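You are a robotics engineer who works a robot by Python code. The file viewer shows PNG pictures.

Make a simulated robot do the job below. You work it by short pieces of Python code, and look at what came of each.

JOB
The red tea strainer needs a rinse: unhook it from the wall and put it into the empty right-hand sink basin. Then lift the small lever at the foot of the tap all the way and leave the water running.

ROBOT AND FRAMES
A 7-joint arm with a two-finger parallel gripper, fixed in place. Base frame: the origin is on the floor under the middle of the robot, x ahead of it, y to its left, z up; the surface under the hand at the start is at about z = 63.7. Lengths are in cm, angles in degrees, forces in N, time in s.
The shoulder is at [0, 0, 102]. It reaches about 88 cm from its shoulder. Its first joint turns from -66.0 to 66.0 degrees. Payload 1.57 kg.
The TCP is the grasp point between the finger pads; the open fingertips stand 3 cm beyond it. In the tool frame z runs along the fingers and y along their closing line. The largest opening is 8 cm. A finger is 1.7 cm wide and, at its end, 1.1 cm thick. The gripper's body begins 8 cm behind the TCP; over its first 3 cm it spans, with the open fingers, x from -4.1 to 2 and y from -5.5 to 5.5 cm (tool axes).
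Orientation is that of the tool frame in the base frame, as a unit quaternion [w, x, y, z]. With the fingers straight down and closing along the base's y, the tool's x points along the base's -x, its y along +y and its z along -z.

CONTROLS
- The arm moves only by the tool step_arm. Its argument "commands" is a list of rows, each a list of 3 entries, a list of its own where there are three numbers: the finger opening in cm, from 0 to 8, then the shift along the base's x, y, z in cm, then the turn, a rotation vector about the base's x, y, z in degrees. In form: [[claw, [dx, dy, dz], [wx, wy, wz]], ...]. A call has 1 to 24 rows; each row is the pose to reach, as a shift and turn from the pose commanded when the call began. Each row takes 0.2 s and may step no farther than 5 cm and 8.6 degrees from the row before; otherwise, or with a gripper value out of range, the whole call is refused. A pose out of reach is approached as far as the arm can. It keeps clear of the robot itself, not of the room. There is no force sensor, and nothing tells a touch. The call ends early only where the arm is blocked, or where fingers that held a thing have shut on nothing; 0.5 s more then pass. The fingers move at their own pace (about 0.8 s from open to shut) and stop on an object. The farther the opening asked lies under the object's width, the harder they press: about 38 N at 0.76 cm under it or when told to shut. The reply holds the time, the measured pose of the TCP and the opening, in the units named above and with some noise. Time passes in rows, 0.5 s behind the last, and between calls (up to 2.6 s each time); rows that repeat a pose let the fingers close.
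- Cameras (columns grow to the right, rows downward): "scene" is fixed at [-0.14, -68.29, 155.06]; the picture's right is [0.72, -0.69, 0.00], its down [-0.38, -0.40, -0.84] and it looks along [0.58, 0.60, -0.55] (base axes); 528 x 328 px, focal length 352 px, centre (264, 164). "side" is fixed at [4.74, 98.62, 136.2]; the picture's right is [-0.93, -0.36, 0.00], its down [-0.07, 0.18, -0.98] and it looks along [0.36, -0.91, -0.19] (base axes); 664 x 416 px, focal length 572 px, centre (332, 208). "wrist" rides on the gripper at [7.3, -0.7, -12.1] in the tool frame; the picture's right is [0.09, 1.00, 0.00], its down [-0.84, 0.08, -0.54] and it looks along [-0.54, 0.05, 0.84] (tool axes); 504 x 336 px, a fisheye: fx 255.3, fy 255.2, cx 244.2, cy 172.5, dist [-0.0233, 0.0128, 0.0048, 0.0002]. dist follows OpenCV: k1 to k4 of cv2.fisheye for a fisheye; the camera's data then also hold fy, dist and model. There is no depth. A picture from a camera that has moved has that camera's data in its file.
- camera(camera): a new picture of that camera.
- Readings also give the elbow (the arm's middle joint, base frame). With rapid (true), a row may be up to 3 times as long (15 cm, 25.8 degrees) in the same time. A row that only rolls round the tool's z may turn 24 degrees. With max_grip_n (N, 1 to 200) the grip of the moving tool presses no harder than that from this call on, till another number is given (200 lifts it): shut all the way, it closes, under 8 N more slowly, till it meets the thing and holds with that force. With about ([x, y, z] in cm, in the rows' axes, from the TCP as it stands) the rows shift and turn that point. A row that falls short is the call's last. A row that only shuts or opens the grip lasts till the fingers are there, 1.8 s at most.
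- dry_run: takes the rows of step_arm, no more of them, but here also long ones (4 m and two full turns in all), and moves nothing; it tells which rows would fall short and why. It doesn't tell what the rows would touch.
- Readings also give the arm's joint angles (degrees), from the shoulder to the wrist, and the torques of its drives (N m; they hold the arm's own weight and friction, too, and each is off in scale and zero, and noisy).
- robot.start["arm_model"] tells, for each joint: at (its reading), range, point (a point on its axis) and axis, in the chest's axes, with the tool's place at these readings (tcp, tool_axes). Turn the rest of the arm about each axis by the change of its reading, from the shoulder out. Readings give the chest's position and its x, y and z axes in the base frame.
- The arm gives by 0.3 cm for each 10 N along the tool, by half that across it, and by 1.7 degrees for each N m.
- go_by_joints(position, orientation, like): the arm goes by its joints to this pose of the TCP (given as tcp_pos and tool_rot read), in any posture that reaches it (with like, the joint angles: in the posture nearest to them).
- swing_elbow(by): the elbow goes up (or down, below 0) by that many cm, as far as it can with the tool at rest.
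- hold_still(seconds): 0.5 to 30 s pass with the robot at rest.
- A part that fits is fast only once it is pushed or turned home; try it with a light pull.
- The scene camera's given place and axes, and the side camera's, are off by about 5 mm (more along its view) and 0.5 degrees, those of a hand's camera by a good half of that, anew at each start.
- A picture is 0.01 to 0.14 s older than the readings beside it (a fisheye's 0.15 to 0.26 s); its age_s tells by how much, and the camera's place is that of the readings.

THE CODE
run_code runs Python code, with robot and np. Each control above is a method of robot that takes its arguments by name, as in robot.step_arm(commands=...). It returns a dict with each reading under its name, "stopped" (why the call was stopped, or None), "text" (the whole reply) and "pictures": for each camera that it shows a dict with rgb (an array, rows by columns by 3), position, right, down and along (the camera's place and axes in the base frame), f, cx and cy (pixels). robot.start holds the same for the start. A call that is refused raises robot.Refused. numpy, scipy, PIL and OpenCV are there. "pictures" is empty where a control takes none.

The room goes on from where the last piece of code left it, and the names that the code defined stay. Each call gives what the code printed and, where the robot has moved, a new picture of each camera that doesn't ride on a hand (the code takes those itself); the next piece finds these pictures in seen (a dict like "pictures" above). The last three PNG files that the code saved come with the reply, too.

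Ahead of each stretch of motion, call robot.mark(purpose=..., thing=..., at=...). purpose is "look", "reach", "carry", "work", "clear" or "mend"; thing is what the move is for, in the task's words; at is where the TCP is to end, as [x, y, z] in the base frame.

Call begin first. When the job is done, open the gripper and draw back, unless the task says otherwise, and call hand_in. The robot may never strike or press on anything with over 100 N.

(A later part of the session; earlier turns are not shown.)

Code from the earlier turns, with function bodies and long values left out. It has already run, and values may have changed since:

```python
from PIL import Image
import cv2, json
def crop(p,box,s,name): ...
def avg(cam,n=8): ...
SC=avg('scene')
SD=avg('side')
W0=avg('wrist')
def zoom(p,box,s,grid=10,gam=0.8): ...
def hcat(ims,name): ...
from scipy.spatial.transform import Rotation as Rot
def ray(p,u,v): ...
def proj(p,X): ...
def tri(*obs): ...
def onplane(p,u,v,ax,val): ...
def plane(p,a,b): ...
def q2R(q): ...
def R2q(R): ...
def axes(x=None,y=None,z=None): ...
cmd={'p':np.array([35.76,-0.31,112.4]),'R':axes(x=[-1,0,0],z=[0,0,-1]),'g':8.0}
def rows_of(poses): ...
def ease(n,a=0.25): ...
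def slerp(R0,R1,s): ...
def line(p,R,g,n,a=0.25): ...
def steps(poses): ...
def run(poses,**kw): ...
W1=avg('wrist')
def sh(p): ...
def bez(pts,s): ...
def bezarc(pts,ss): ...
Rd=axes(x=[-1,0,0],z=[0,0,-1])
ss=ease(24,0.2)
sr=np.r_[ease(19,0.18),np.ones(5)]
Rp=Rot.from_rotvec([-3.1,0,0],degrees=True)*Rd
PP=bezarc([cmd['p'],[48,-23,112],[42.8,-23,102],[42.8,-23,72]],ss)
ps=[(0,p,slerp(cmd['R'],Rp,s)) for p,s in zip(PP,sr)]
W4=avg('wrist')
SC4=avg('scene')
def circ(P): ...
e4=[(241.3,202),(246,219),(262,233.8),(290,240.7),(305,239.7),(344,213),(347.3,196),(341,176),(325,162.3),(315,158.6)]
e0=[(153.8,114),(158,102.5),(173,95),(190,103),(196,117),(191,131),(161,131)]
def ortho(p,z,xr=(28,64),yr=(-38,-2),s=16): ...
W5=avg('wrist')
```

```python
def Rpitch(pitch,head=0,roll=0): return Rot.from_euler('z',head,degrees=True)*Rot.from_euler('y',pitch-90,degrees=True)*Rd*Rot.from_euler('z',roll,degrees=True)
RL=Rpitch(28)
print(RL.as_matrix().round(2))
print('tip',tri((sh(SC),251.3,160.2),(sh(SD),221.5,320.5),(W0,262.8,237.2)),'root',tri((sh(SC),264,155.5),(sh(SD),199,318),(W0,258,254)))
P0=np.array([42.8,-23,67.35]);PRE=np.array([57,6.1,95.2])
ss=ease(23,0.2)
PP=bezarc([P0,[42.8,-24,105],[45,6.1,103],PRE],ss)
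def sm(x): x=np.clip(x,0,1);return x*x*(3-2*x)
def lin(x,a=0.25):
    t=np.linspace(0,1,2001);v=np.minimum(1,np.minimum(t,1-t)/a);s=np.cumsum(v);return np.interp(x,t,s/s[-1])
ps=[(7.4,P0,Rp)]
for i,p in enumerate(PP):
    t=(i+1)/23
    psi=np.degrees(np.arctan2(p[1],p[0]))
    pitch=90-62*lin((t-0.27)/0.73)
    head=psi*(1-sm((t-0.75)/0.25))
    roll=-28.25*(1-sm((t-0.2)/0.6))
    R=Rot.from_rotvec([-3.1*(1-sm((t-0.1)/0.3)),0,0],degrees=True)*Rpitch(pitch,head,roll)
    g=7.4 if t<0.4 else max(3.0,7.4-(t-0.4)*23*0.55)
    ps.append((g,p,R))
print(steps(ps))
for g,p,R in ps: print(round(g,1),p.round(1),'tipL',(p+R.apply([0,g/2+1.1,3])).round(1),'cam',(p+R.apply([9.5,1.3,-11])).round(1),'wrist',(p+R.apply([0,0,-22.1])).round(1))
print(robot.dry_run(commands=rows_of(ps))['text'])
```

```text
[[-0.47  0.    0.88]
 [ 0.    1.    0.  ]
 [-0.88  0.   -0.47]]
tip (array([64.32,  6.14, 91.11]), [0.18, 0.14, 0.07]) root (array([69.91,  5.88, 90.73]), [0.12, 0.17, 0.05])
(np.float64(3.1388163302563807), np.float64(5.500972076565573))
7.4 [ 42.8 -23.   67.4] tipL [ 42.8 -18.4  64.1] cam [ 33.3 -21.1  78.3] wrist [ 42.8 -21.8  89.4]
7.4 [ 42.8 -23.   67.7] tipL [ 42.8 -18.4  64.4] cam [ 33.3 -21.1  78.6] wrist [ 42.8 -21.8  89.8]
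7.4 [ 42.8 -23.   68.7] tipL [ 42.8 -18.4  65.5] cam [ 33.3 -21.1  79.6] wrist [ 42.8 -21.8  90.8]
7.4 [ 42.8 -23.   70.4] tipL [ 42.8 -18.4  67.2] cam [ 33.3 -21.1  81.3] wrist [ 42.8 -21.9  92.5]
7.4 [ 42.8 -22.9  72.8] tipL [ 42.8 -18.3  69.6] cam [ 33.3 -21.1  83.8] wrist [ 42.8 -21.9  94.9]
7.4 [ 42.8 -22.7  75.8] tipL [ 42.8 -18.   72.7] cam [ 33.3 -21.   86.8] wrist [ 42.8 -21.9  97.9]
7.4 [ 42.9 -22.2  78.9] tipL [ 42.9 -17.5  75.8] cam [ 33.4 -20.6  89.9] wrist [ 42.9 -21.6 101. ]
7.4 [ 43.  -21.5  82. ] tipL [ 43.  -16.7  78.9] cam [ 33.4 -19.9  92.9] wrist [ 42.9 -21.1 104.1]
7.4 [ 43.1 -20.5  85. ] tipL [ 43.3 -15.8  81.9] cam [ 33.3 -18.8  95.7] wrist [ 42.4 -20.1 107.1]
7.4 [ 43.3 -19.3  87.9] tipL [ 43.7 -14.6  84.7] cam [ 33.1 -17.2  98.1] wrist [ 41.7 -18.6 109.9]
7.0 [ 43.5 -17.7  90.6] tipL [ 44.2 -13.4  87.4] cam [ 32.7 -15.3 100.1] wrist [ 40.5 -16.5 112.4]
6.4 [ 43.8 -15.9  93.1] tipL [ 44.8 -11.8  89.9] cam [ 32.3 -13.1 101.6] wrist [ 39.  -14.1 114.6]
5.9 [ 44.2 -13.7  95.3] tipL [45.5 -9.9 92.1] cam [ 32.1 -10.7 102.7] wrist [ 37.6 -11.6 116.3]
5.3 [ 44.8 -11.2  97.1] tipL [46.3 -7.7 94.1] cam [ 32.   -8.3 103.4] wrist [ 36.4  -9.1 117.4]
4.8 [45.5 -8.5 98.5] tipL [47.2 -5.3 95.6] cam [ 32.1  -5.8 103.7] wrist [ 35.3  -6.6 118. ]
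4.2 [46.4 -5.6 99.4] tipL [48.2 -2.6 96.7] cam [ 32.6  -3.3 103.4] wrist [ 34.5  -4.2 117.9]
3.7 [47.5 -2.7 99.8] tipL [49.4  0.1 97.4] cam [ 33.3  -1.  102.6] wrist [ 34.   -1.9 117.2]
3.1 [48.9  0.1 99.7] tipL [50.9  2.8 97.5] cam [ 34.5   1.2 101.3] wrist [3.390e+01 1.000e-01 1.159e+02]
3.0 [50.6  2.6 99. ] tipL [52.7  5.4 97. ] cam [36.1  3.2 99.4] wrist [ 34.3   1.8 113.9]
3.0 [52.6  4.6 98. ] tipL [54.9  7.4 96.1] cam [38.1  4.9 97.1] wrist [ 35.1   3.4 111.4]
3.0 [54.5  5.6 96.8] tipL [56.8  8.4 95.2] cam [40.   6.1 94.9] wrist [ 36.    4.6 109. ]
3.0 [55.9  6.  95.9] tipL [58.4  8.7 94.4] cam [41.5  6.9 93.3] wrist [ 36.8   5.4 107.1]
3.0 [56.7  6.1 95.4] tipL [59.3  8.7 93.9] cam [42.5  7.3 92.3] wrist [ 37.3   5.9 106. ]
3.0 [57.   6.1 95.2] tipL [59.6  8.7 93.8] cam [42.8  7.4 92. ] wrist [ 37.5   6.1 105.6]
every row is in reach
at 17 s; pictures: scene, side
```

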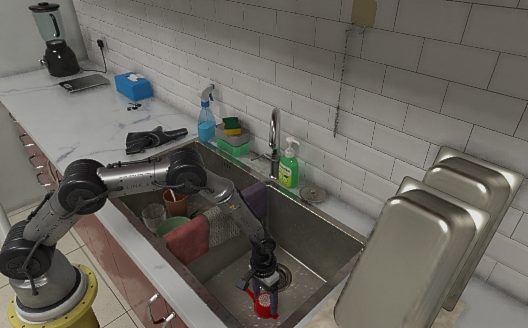

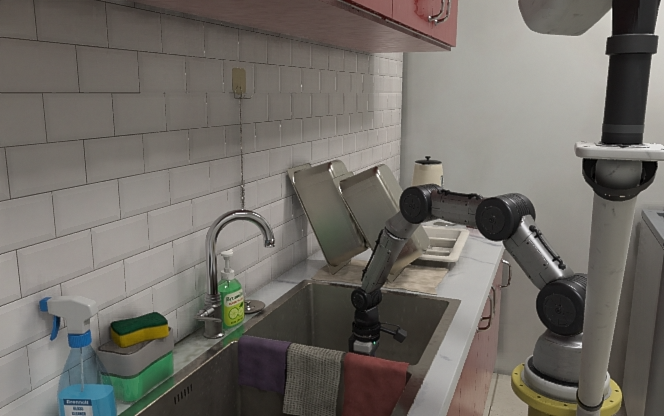

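```python
robot.mark(purpose='clear',thing='red tea strainer',at=P0.tolist())
r=run([(7.4,P0,Rp)])
assert r['gripper_width']>7
PRE=np.array([57.8,6.1,94.8])
ss=ease(23,0.2)
PP=bezarc([P0,[42.8,-24,104],[45,6.1,101.5],PRE],ss)
ps=[]
for i,p in enumerate(PP):
    t=(i+1)/23
    psi=np.degrees(np.arctan2(p[1],p[0]))
    pitch=90-62*lin((t-0.27)/0.68)
    head=psi*(1-sm((t-0.8)/0.2))
    roll=-28.25*(1-sm((t-0.2)/0.6))
    R=Rot.from_rotvec([-3.1*(1-sm((t-0.1)/0.3)),0,0],degrees=True)*Rpitch(pitch,head,roll)
    g=7.4 if t<0.4 else max(3.0,7.4-(t-0.4)*23*0.55)
    ps.append((g,p,R))
print(steps(ps))
assert 'every row' in robot.dry_run(commands=rows_of(ps))['text']
robot.mark(purpose='reach',thing='small lever at the foot of the tap',at=[63.3,6.1,92.1])
r=run(ps)
W6=avg('wrist');SC6=avg('scene');SD6=avg('side')
zoom(W6,(0,0,504,336),3,grid=20).save('w.png')
hcat([zoom(SC6,(215,130,295,195),10),zoom(SD6,(185,280,275,345),10)],'b.png')
```

```text
time_s: 18.0
tcp_pos: [42.73, -22.95, 67.53]
tool_rot: [-0.001, -0.001, 1.0, -0.027]
gripper_width: 7.38
joint angles: [27.1, 47.4, 35.3, 70.2, -6.2, 26.0, -21.6]
joint torques: [0.22, -11.73, -7.93, -2.45, -0.12, -0.14, -0.06]
elbow: [28.75, -14.9, 113.9]
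joints allow a turn about the tool's z of: [190.0, -150.0]
chest position: [0.03, 0.03, 102.05]
chest axes: [[1.0, 0.0, 0.0], [0.0, 1.0, 0.0], [0.0, 0.0, 1.0]]
(np.float64(3.103907405373736), np.float64(5.814696081365997))
time_s: 23.1
tcp_pos: [57.82, 5.96, 94.78]
tool_rot: [0.516, 0.0, 0.857, -0.001]
gripper_width: 3.02
joint angles: [-9.1, 12.6, 42.6, 92.6, 15.9, -30.5, -9.6]
joint torques: [0.2, -8.41, -8.87, -3.99, 0.02, -0.82, -0.16]
elbow: [20.36, 3.22, 128.17]
joints allow a turn about the tool's z of: [210.0, -160.0]
chest position: [0.03, 0.03, 102.05]
chest axes: [[1.0, 0.0, 0.0], [0.0, 1.0, 0.0], [0.0, 0.0, 1.0]]
at 23 s; pictures: scene, side, w.png, b.png
```

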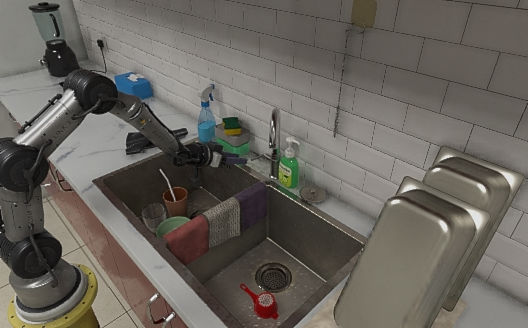

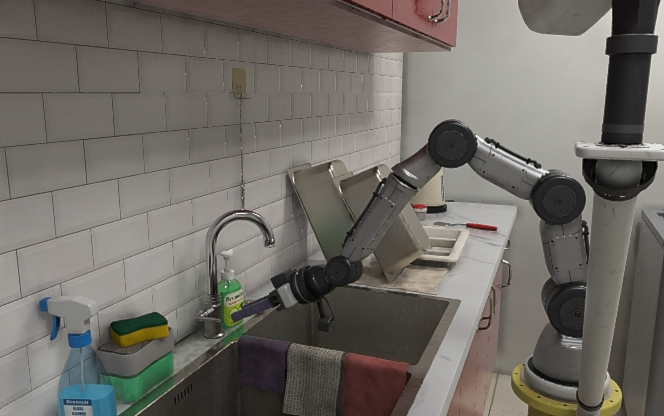

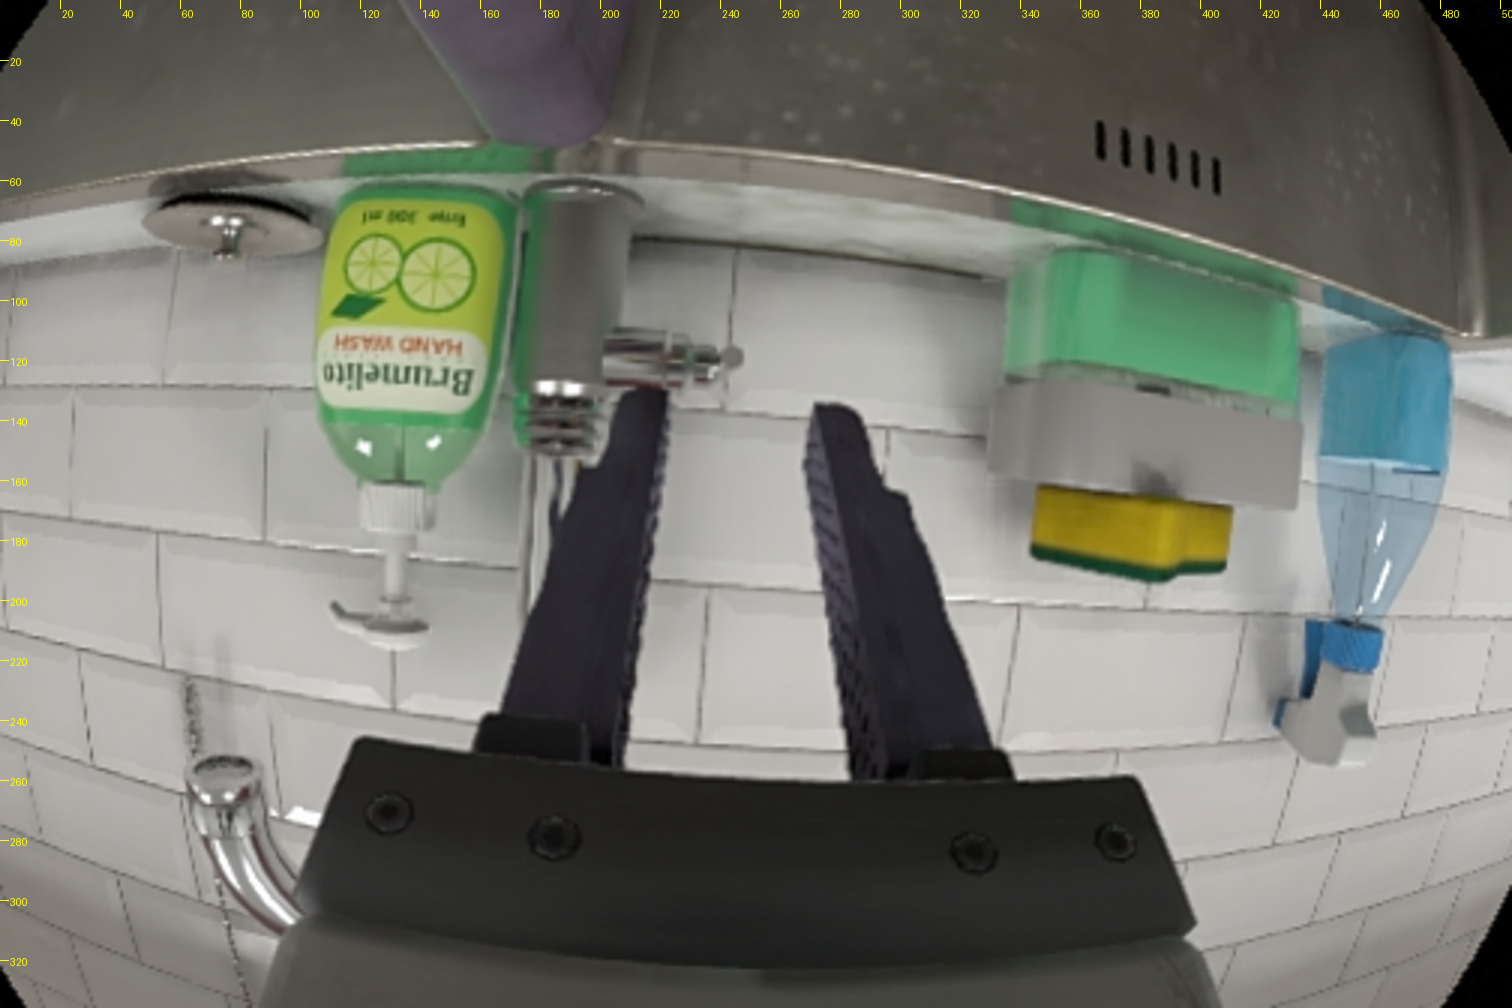

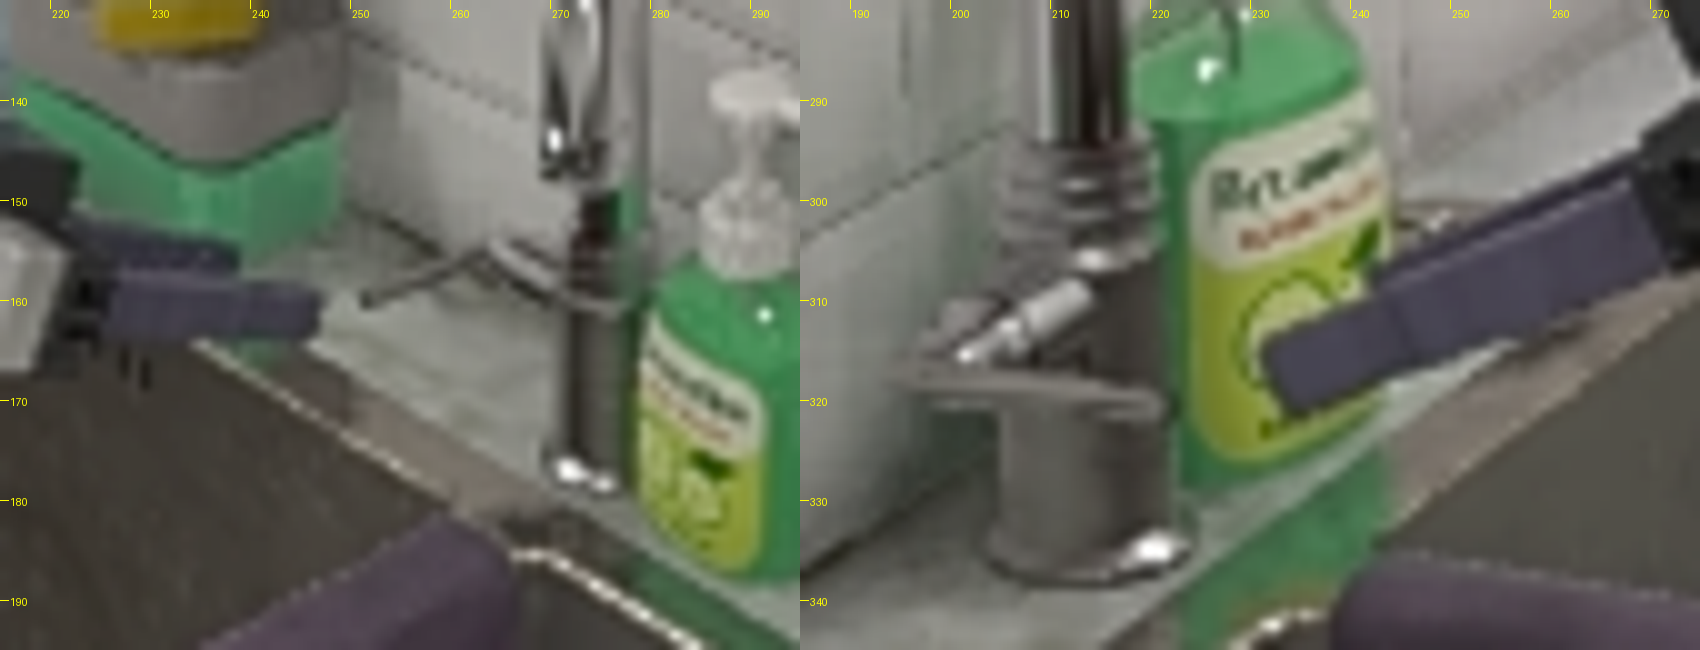

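```python
zoom(W6,(190,95,270,145),16,5).save('w.png')
tp=np.array(r['tcp_pos']);tR=q2R(r['tool_rot'])
print('SD left tip outer',proj(sh(SD6),[tp+tR.apply([-.85,2.5,3]),tp+tR.apply([.85,2.5,3])]))
print('SC right tip outer',proj(sh(SC6),[tp+tR.apply([-.85,-2.5,3]),tp+tR.apply([.85,-2.5,3])]))
print('W',proj(W6,[tp+tR.apply([.85,-1.5,3]),tp+tR.apply([.85,1.5,3])]))
print('tip',tri((sh(SC),251.6,160),(sh(SD),220.5,320.4),(W0,262.8,237.2),(W6,243.7,118.7)),tri((W0,262.8,237.2),(W6,243.7,118.7)))
print('root',tri((sh(SC),264,155.5),(sh(SD),198.5,318),(W0,258,254),(W6,240,121)),tri((W0,258,254),(W6,240,121)))
print('stub',tri((W0,246,253.2),(W6,213,119)))
```

```text
SD left tip outer [[229.49550907 312.08002796]
 [233.31138788 319.92045615]]
SC right tip outer [[248.645469   160.11849848]
 [246.9020269  165.02402679]]
W [[218.71849335 127.41920327]
 [264.97415121 131.26547496]]
tip (array([64.44,  6.16, 91.18]), [0.14, 0.18, 0.18, 0.18]) (array([63.96,  6.07, 91.41]), [0.06, 0.06])
root (array([69.94,  5.93, 90.78]), [0.07, 0.18, 0.04, 0.15]) (array([69.75,  5.91, 90.94]), [0.05, 0.05])
stub (array([69.56,  3.27, 91.  ]), [0.08, 0.08])
at 23 s; pictures: w.png
```

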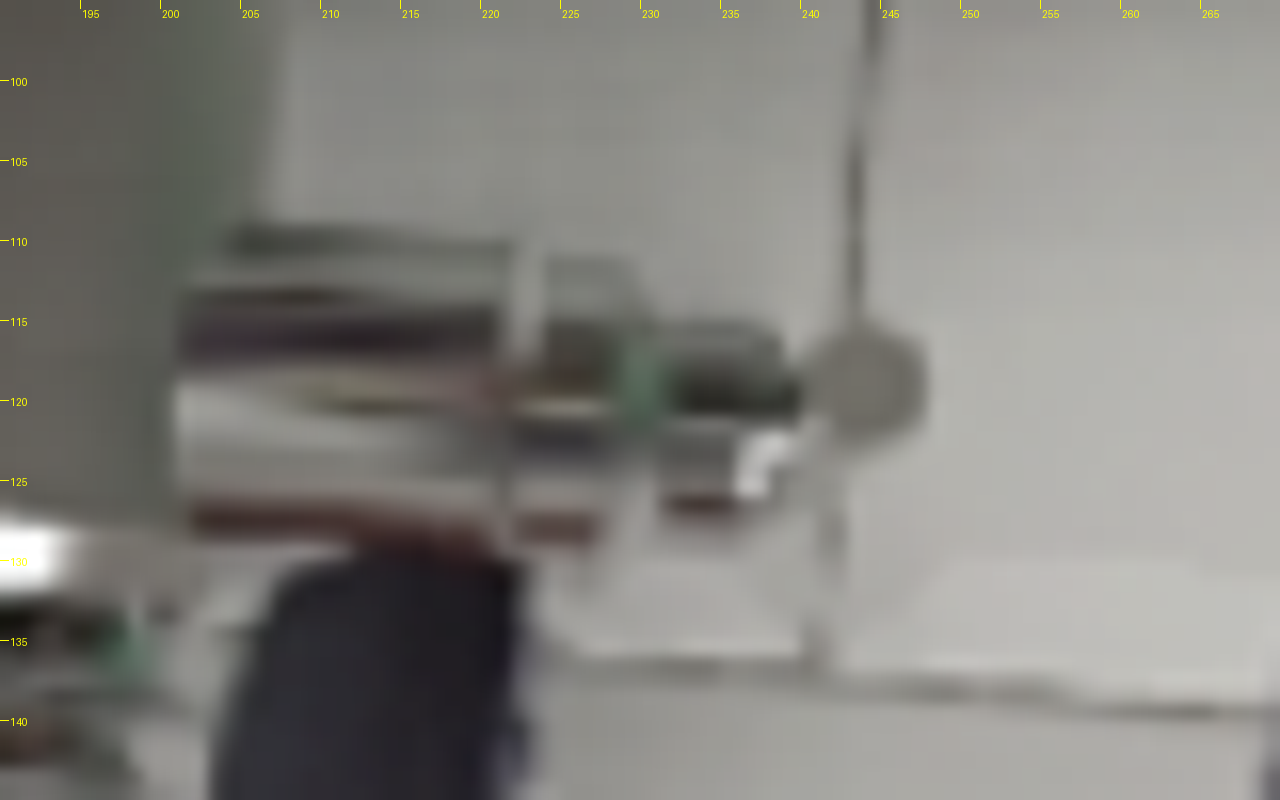

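```python
def campose(p): return np.array(p['position']),np.array([p['right'],p['down'],p['along']]).T
p0,M0=campose(W0);Mc=Rd.as_matrix().T@M0;pc=Rd.inv().apply(p0-np.array([35.76,-0.33,112.35]))
print(pc)
def tcp_from(p):
    a,M=campose(p);R=Rot.from_matrix(M@Mc.T);return a-R.apply(pc),R
for i in range(4):
    w=robot.camera(camera='wrist')['pictures']['wrist'];a,R=tcp_from(w);print(w['position'],a.round(2),(R*RL.inv()).as_rotvec(degrees=True).round(2))
a,R=tcp_from(W6);print(a,proj(W6,[a+R.apply([.85,-1.5,3]),a+R.apply([.85,1.5,3])]))
a,R=tcp_from(W1);print(a,proj(W1,[a+R.apply([.85,-4,3]),a+R.apply([.85,4,3])]))
hcat([zoom(W6,(200,110,290,160),10,5),zoom(W1,(165,115,200,165),10,5),zoom(W1,(295,115,330,165),10,5)],'w.png')
```

```text
[  7.4   -0.54 -12.27]
[43.63  5.5  94.05] [57.94  6.04 94.83] [-0.04 -0.02  0.01]
[43.63  5.5  94.05] [57.94  6.04 94.83] [-0.04 -0.02  0.01]
[43.63  5.5  94.05] [57.94  6.04 94.83] [-0.04 -0.02  0.01]
[43.63  5.5  94.05] [57.94  6.04 94.83] [-0.04 -0.02  0.01]
[57.93753784  6.04233845 94.82764388] [[220.09247656 128.33153322]
 [266.01944217 132.2106398 ]]
[ 64.06298994 -23.34235738 124.48317461] [[182.42940198 125.8984004 ]
 [302.8283127  136.04008478]]
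at 23 s; pictures: w.png
```

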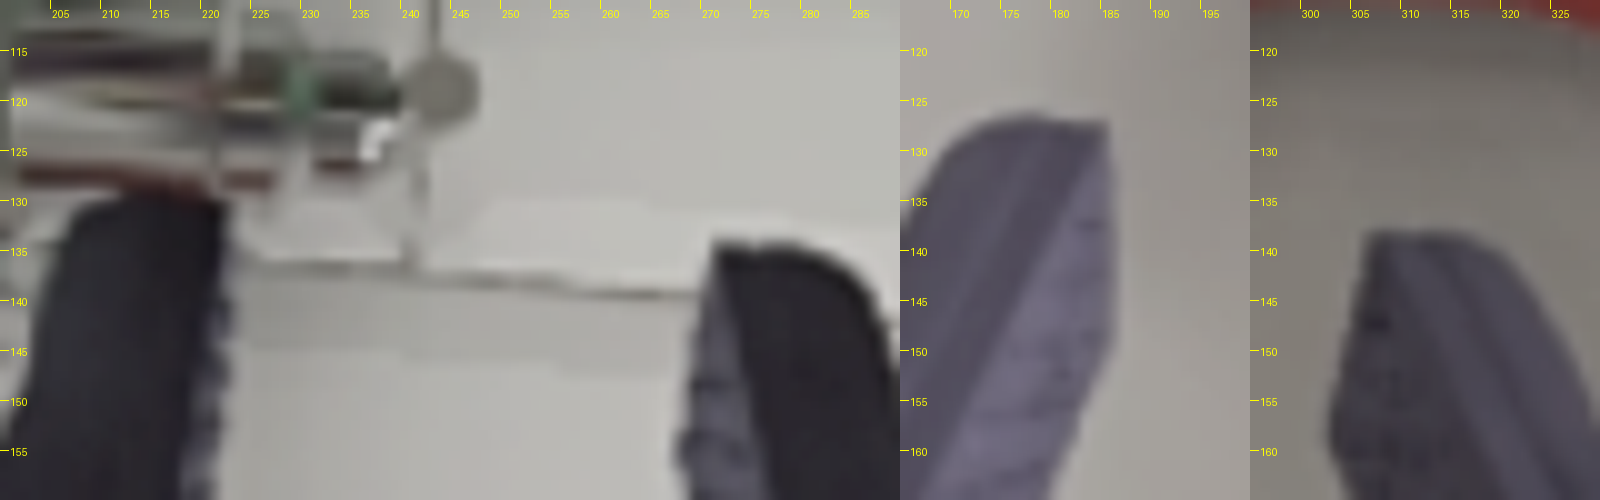

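```python
PV=np.array([69.9,5.9,90.92]);zt=RL.apply([0,0,1])
def lev(a,rad=4.7): return PV+rad*np.array([-np.cos(np.radians(a)),0,np.sin(np.radians(a))])-2.0*zt
L0=lev(4);print(L0)
robot.mark(purpose='reach',thing='small lever at the foot of the tap',at=L0.tolist())
ps=line(L0,RL,2.2,7,0.35)
r=run(ps+[(2.2,L0,RL),(0,L0,RL)],max_grip_n=12)
W7=avg('wrist');SC7=avg('scene');SD7=avg('side')
zoom(W7,(150,70,350,220),6,grid=20).save('w.png')
hcat([zoom(SC7,(215,130,295,195),10),zoom(SD7,(185,280,275,345),10)],'b.png')
print(tcp_from(W7)[0])
```

```text
[63.44555378  5.9        92.18679855]
time_s: 26.4
tcp_pos: [63.57, 5.91, 92.16]
tool_rot: [0.516, 0.001, 0.857, 0.0]
gripper_width: 0.82
joint angles: [-7.7, 23.7, 39.7, 81.4, 15.1, -27.5, -9.8]
joint torques: [1.41, -10.65, -8.58, -4.05, -0.19, -0.84, -0.2]
elbow: [24.79, 3.34, 124.61]
joints allow a turn about the tool's z of: [230.0, -160.0]
chest position: [0.03, 0.03, 102.05]
chest axes: [[1.0, 0.0, 0.0], [0.0, 1.0, 0.0], [0.0, 0.0, 1.0]]
[63.54903695  5.66209806 92.11964743]
at 26 s; pictures: scene, side, w.png, b.png
```

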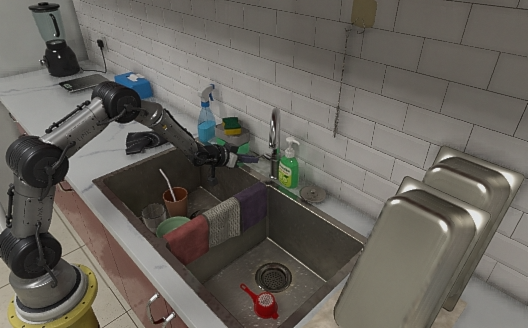

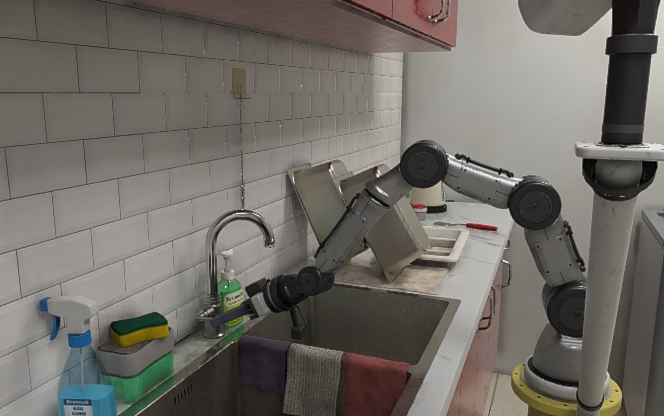

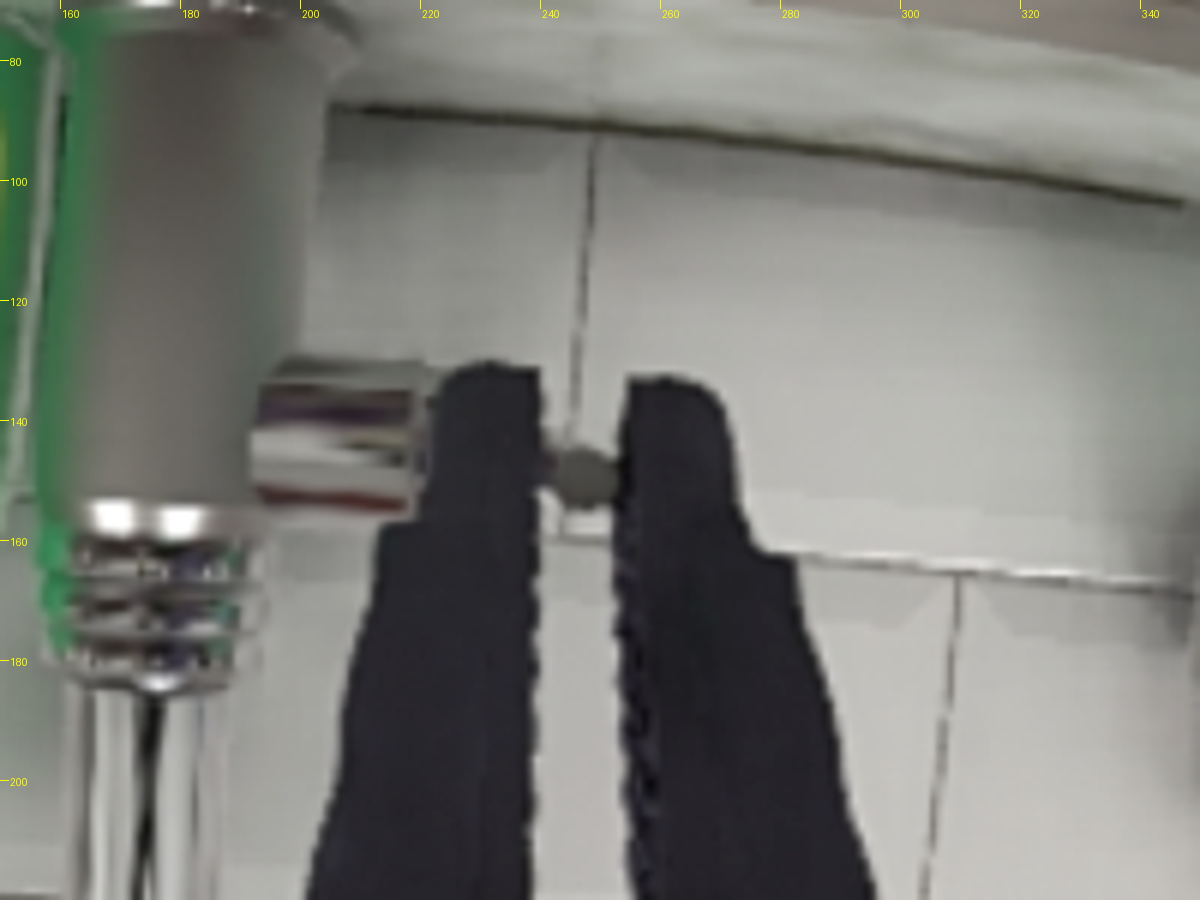

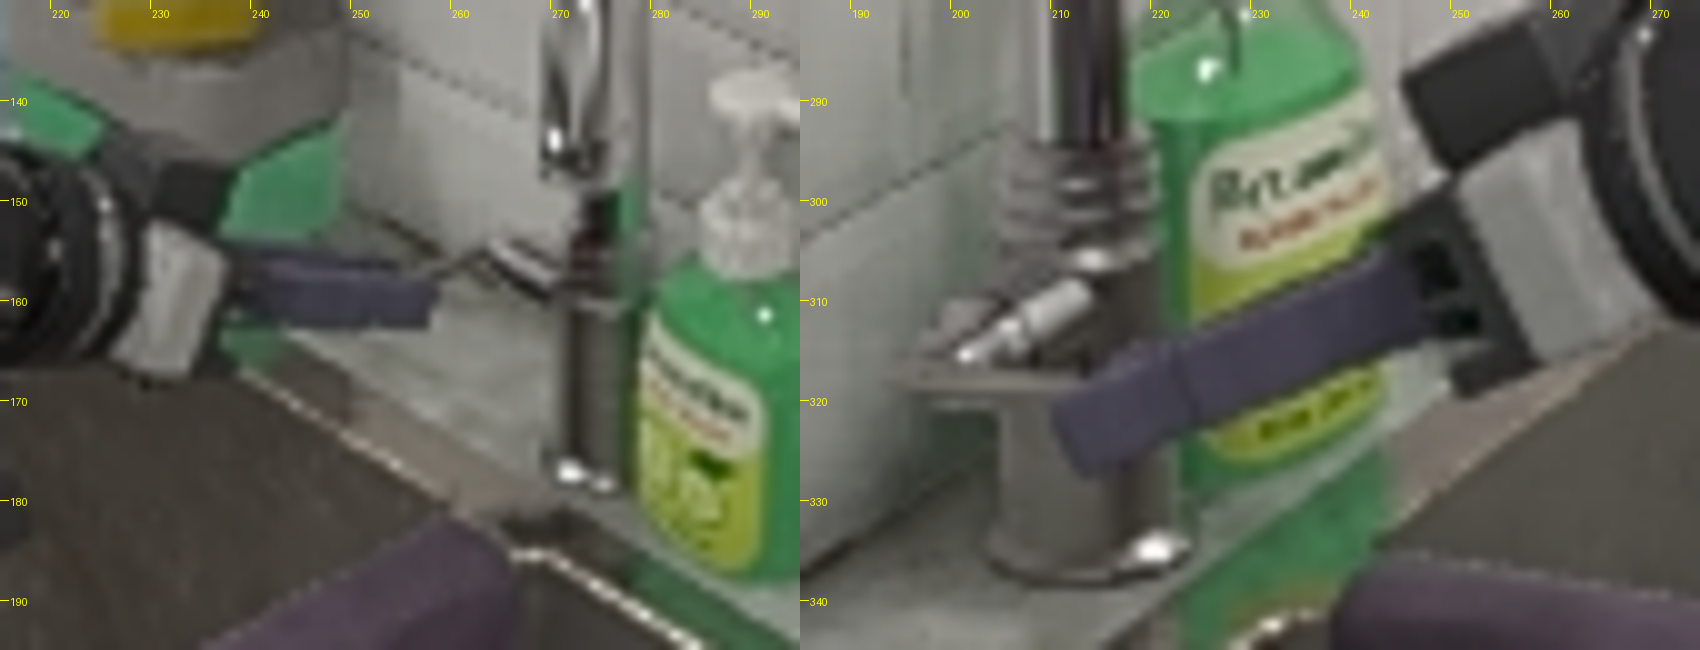

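```python
def arc(a0,a1,n,**kw):
    robot.mark(purpose='work',thing='small lever at the foot of the tap',at=lev(a1).tolist())
    r=run([(0,lev(a0+(a1-a0)*s),RL) for s in ease(n,0.3)],**kw)
    print('cmd',lev(a1).round(2),'dev',(np.array(r['tcp_pos'])-lev(a1)).round(2))
    return r
def look():
    W=avg('wrist');A=avg('scene');B=avg('side')
    zoom(W,(100,30,350,220),5,grid=20).save('w.png')
    hcat([zoom(A,(220,120,300,195),10),zoom(B,(185,270,280,345),10)],'b.png')
    print(tcp_from(W)[0]);return W,A,B
r=arc(4,48,8)
W8,SC8,SD8=look()
```

```text
time_s: 28.3
tcp_pos: [64.81, 5.92, 95.49]
tool_rot: [0.513, 0.0, 0.858, -0.002]
gripper_width: 0.84
joint angles: [-7.4, 23.1, 36.0, 80.2, 18.2, -21.9, -13.6]
joint torques: [1.79, -10.8, -9.83, -5.84, -0.15, -1.48, -0.09]
elbow: [24.48, 3.21, 126.0]
joints allow a turn about the tool's z of: [290.0, -160.0]
chest position: [0.02, 0.03, 102.05]
chest axes: [[1.0, 0.0, 0.0001], [0.0, 1.0, 0.0], [-0.0001, 0.0, 1.0]]
cmd [64.99  5.9  95.35] dev [-0.18  0.02  0.14]
[64.93090939  5.69799316 95.32857317]
at 29 s; pictures: scene, side, w.png, b.png
```

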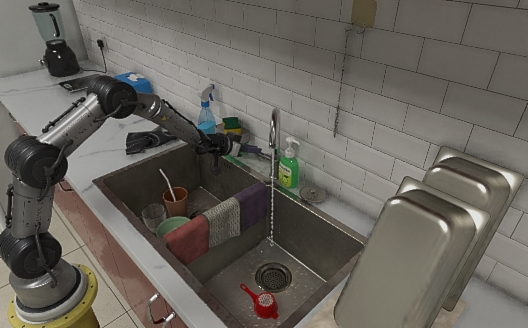

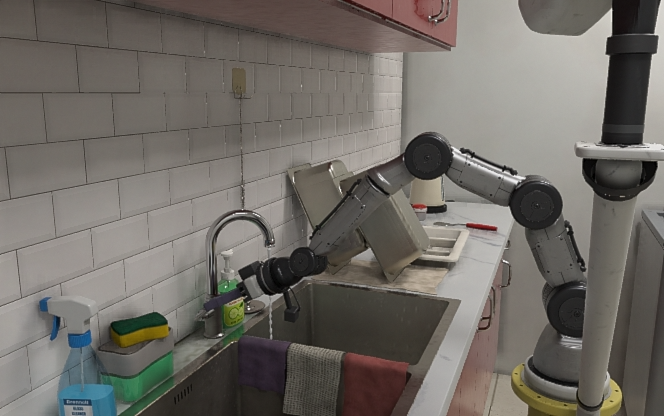

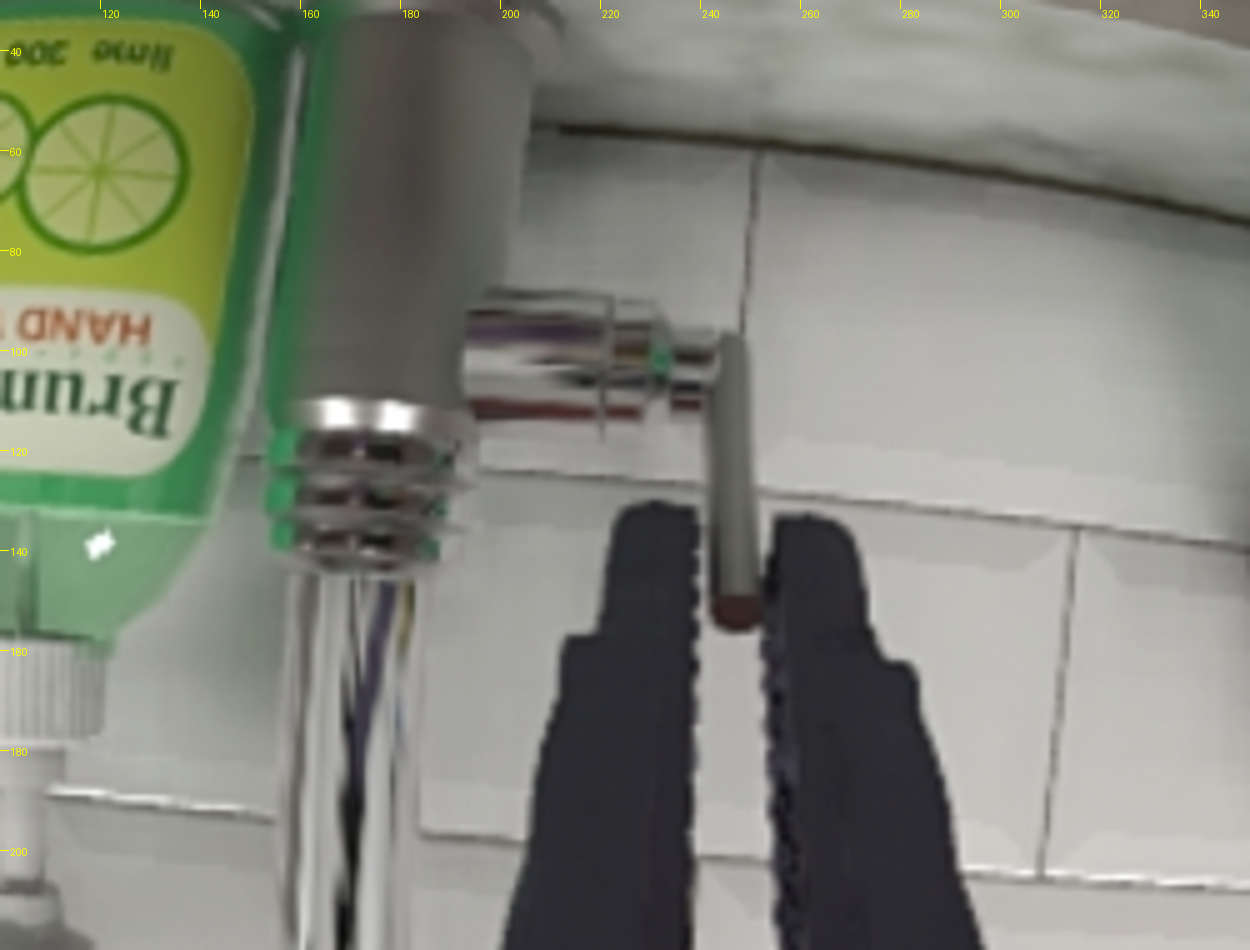

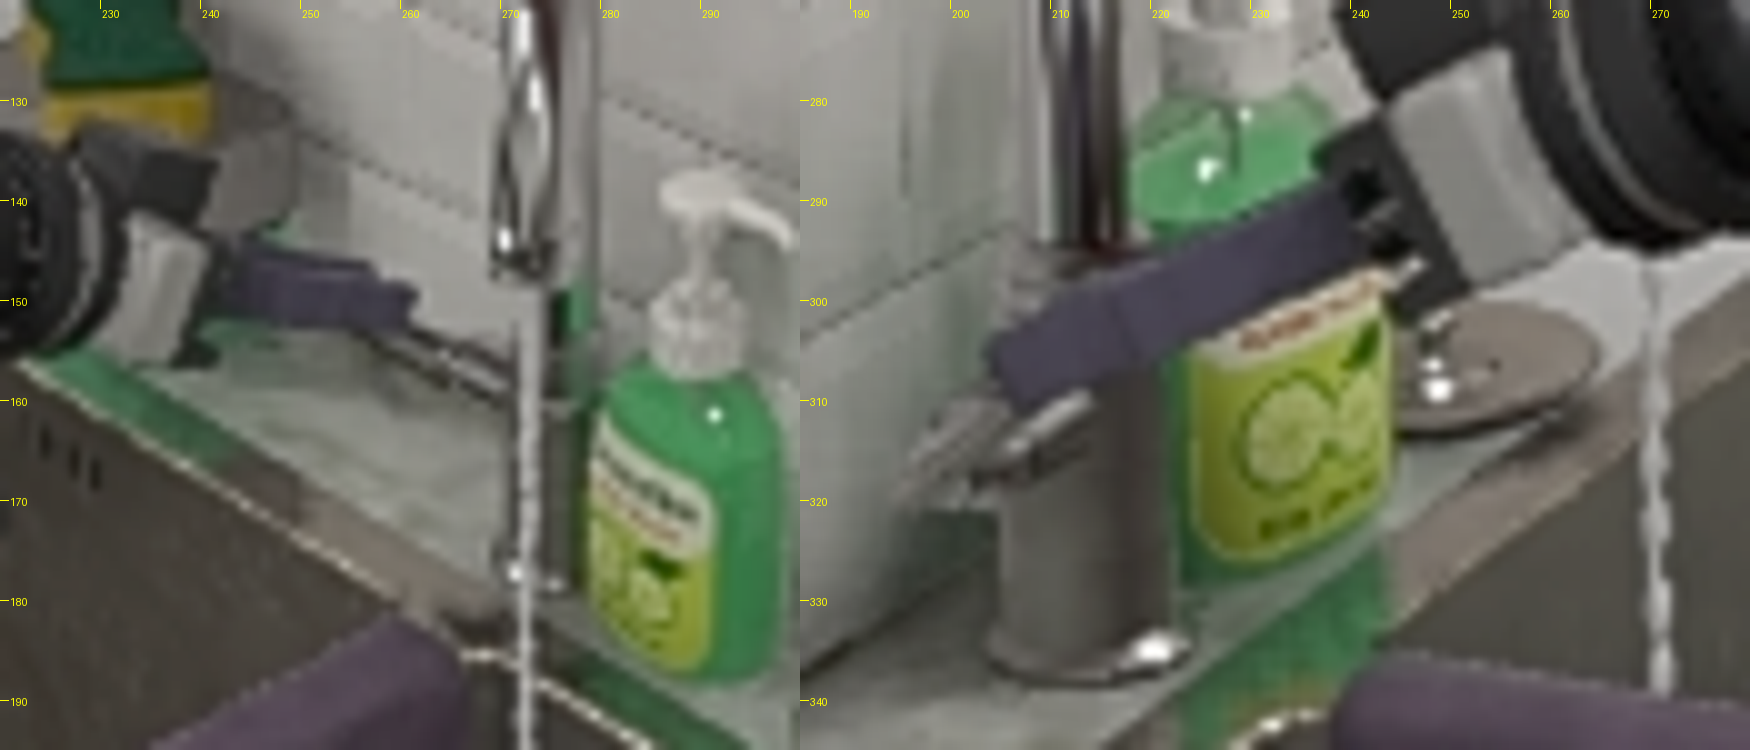

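```python
print('pivot',tri((W8,221.3,101.3),(W7,219.3,143.2),(W6,222,120),(W0,250.5,253.5)))
def lang(W,u,v,rad=5.65):
    A=np.arange(-10,125,0.25);X=PV+rad*np.stack([-np.cos(np.radians(A)),0*A,np.sin(np.radians(A))],-1)
    e=proj(W,X)[:,1]-v
    return [A[i] for i in range(len(A)-1) if e[i]*e[i+1]<=0]
print(lang(W6,243.7,118.7),lang(W7,247.3,149.6),lang(W8,247.3,152.5))
for a in (4,30,40,48,60,75,90):
    X=PV+5.65*np.array([-np.cos(np.radians(a)),0,np.sin(np.radians(a))]);d=proj(sh(SD),X)-proj(sh(SD),PV);e=proj(sh(SC),X)-proj(sh(SC),PV)
    print(a,d.round(1),np.degrees(np.arctan2(-d[1],d[0])).round(1),e.round(1))
```

```text
pivot (array([69.63,  4.07, 90.93]), [0.13, 0.15, 0.09, 0.21])
[np.float64(4.75)] [np.float64(3.0)] [np.float64(40.5)]
4 [23.6  2. ] -4.9 [-12.2   5.2]
30 [20.  -9.9] 26.3 [-10.7  -1.8]
40 [ 17.4 -14. ] 38.9 [-9.5 -4.5]
48 [ 15.  -17.1] 48.8 [-8.3 -6.6]
60 [ 10.8 -20.9] 62.8 [-6.2 -9.5]
75 [  4.9 -24.4] 78.7 [ -3.2 -12.4]
90 [ -1.3 -26.2] 92.7 [ -0.  -14.4]
at 29 s; pictures: none, as the robot has not moved
```

```python
PV=np.array([69.8,5.9,90.92])
r=arc(48,72,6)
W9,SC9,SD9=look()
```

```text
time_s: 30.0
tcp_pos: [66.53, 5.9, 96.78]
tool_rot: [0.517, -0.002, 0.856, -0.001]
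gripper_width: 0.82
joint angles: [-7.1, 25.1, 33.5, 77.4, 19.5, -19.0, -15.4]
joint torques: [1.6, -9.06, -8.34, -4.6, -0.08, -0.81, -0.02]
elbow: [25.07, 3.17, 126.04]
joints allow a turn about the tool's z of: [310.0, -160.0]
chest position: [0.02, 0.03, 102.05]
chest axes: [[1.0, 0.0, 0.0001], [0.0, 1.0, 0.0], [-0.0001, 0.0, 1.0]]
cmd [66.58  5.9  96.33] dev [-0.05  0.    0.45]
[66.57246266  5.73643877 96.73367064]
at 30 s; pictures: scene, side, w.png, b.png
```

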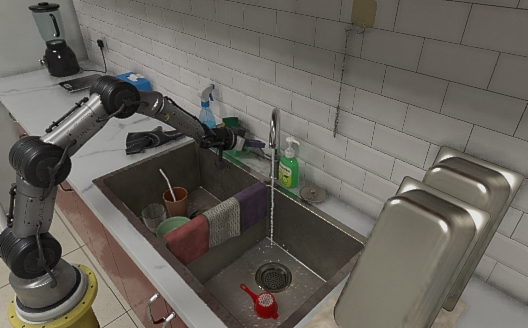

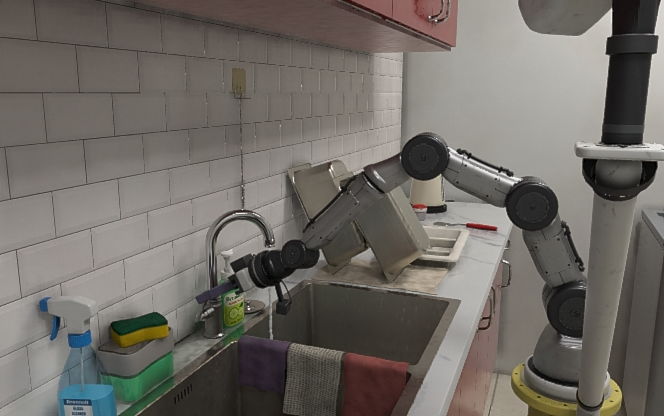

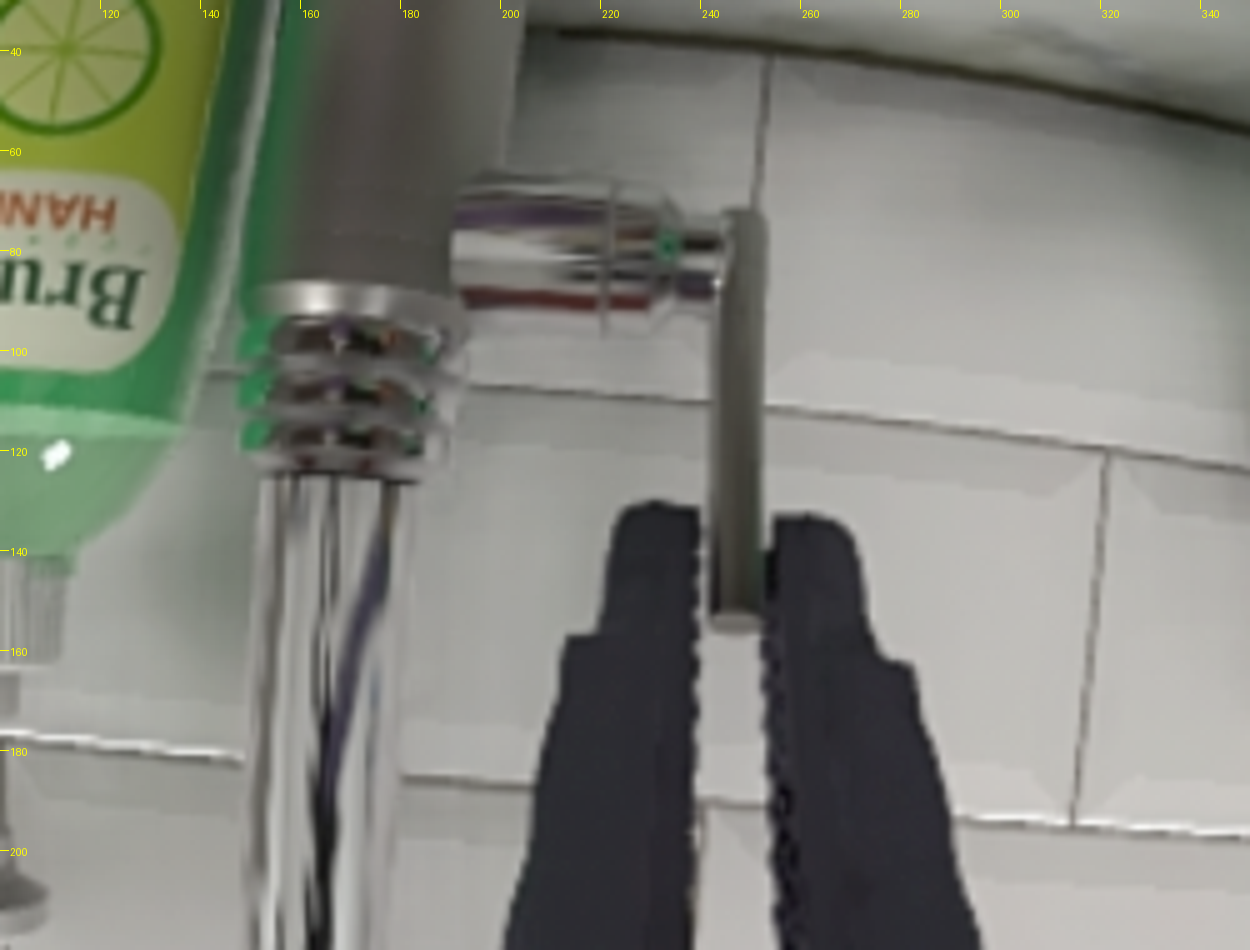

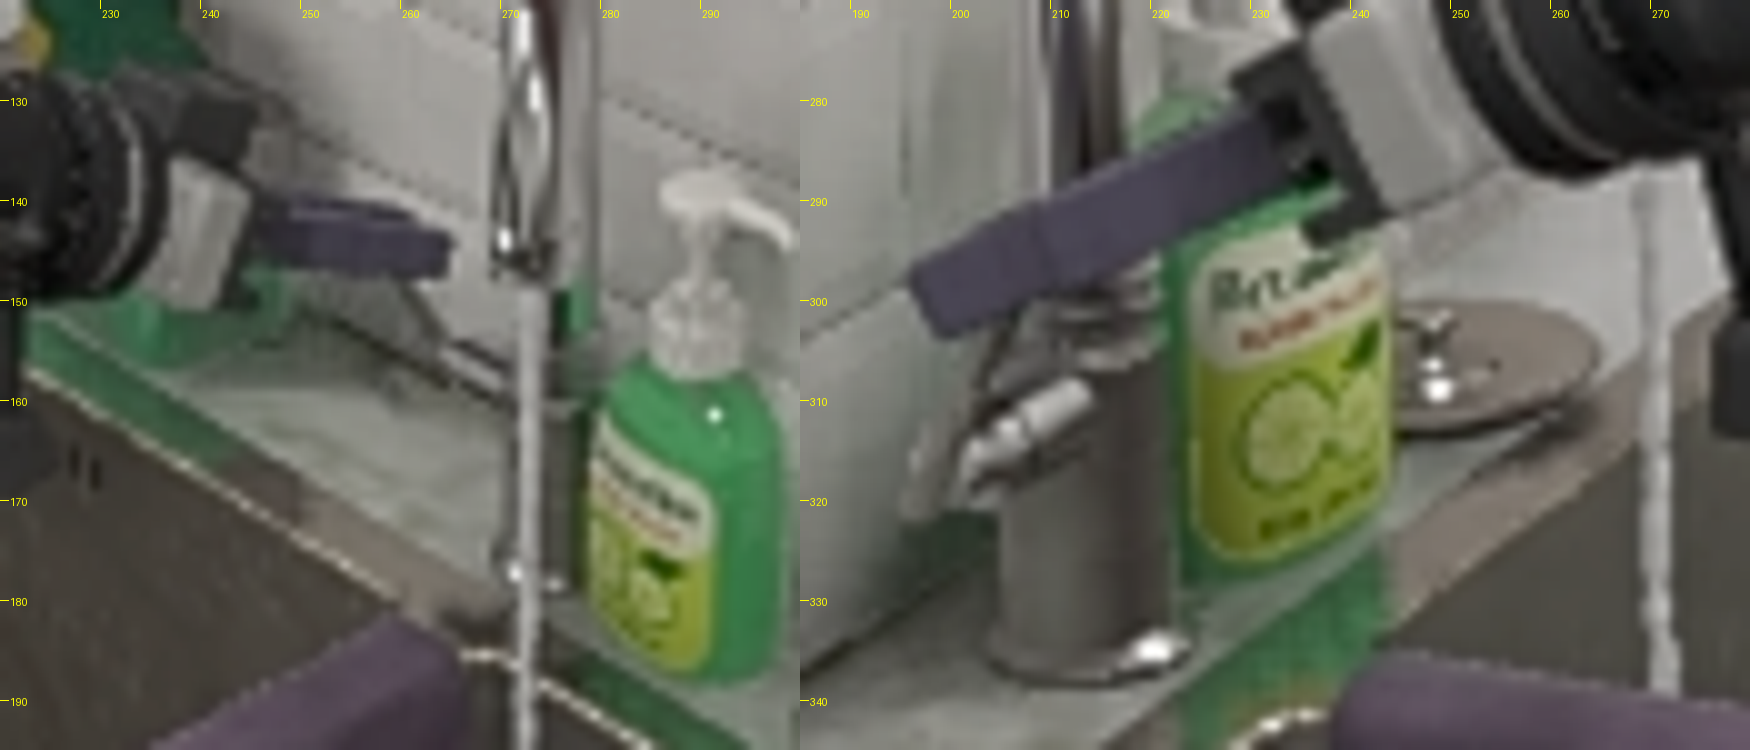

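```python
def lev(a,rad=5.3): return PV+rad*np.array([-np.cos(np.radians(a)),0,np.sin(np.radians(a))])-np.array([1.06,0,-0.9])
print(lev(66))
r=arc(66,92,6)
W10,SC10,SD10=look()
```

```text
[66.58429579  5.9        96.66179093]
time_s: 31.5
tcp_pos: [68.52, 5.9, 97.31]
tool_rot: [0.515, -0.003, 0.857, 0.0]
gripper_width: 0.81
joint angles: [-6.8, 28.5, 30.5, 73.9, 21.9, -15.7, -18.2]
joint torques: [1.15, -8.96, -9.65, -5.72, 0.05, -1.05, -0.07]
elbow: [26.1, 3.14, 125.19]
joints allow a turn about the tool's z of: [320.0, -150.0]
chest position: [0.0, 0.03, 102.05]
chest axes: [[1.0, 0.0, 0.0003], [0.0, 1.0, 0.0], [-0.0003, 0.0, 1.0]]
cmd [68.92  5.9  97.12] dev [-0.4   0.    0.19]
[68.82571645  5.72164125 97.18952083]
at 41 s; pictures: scene, side, w.png, b.png
```

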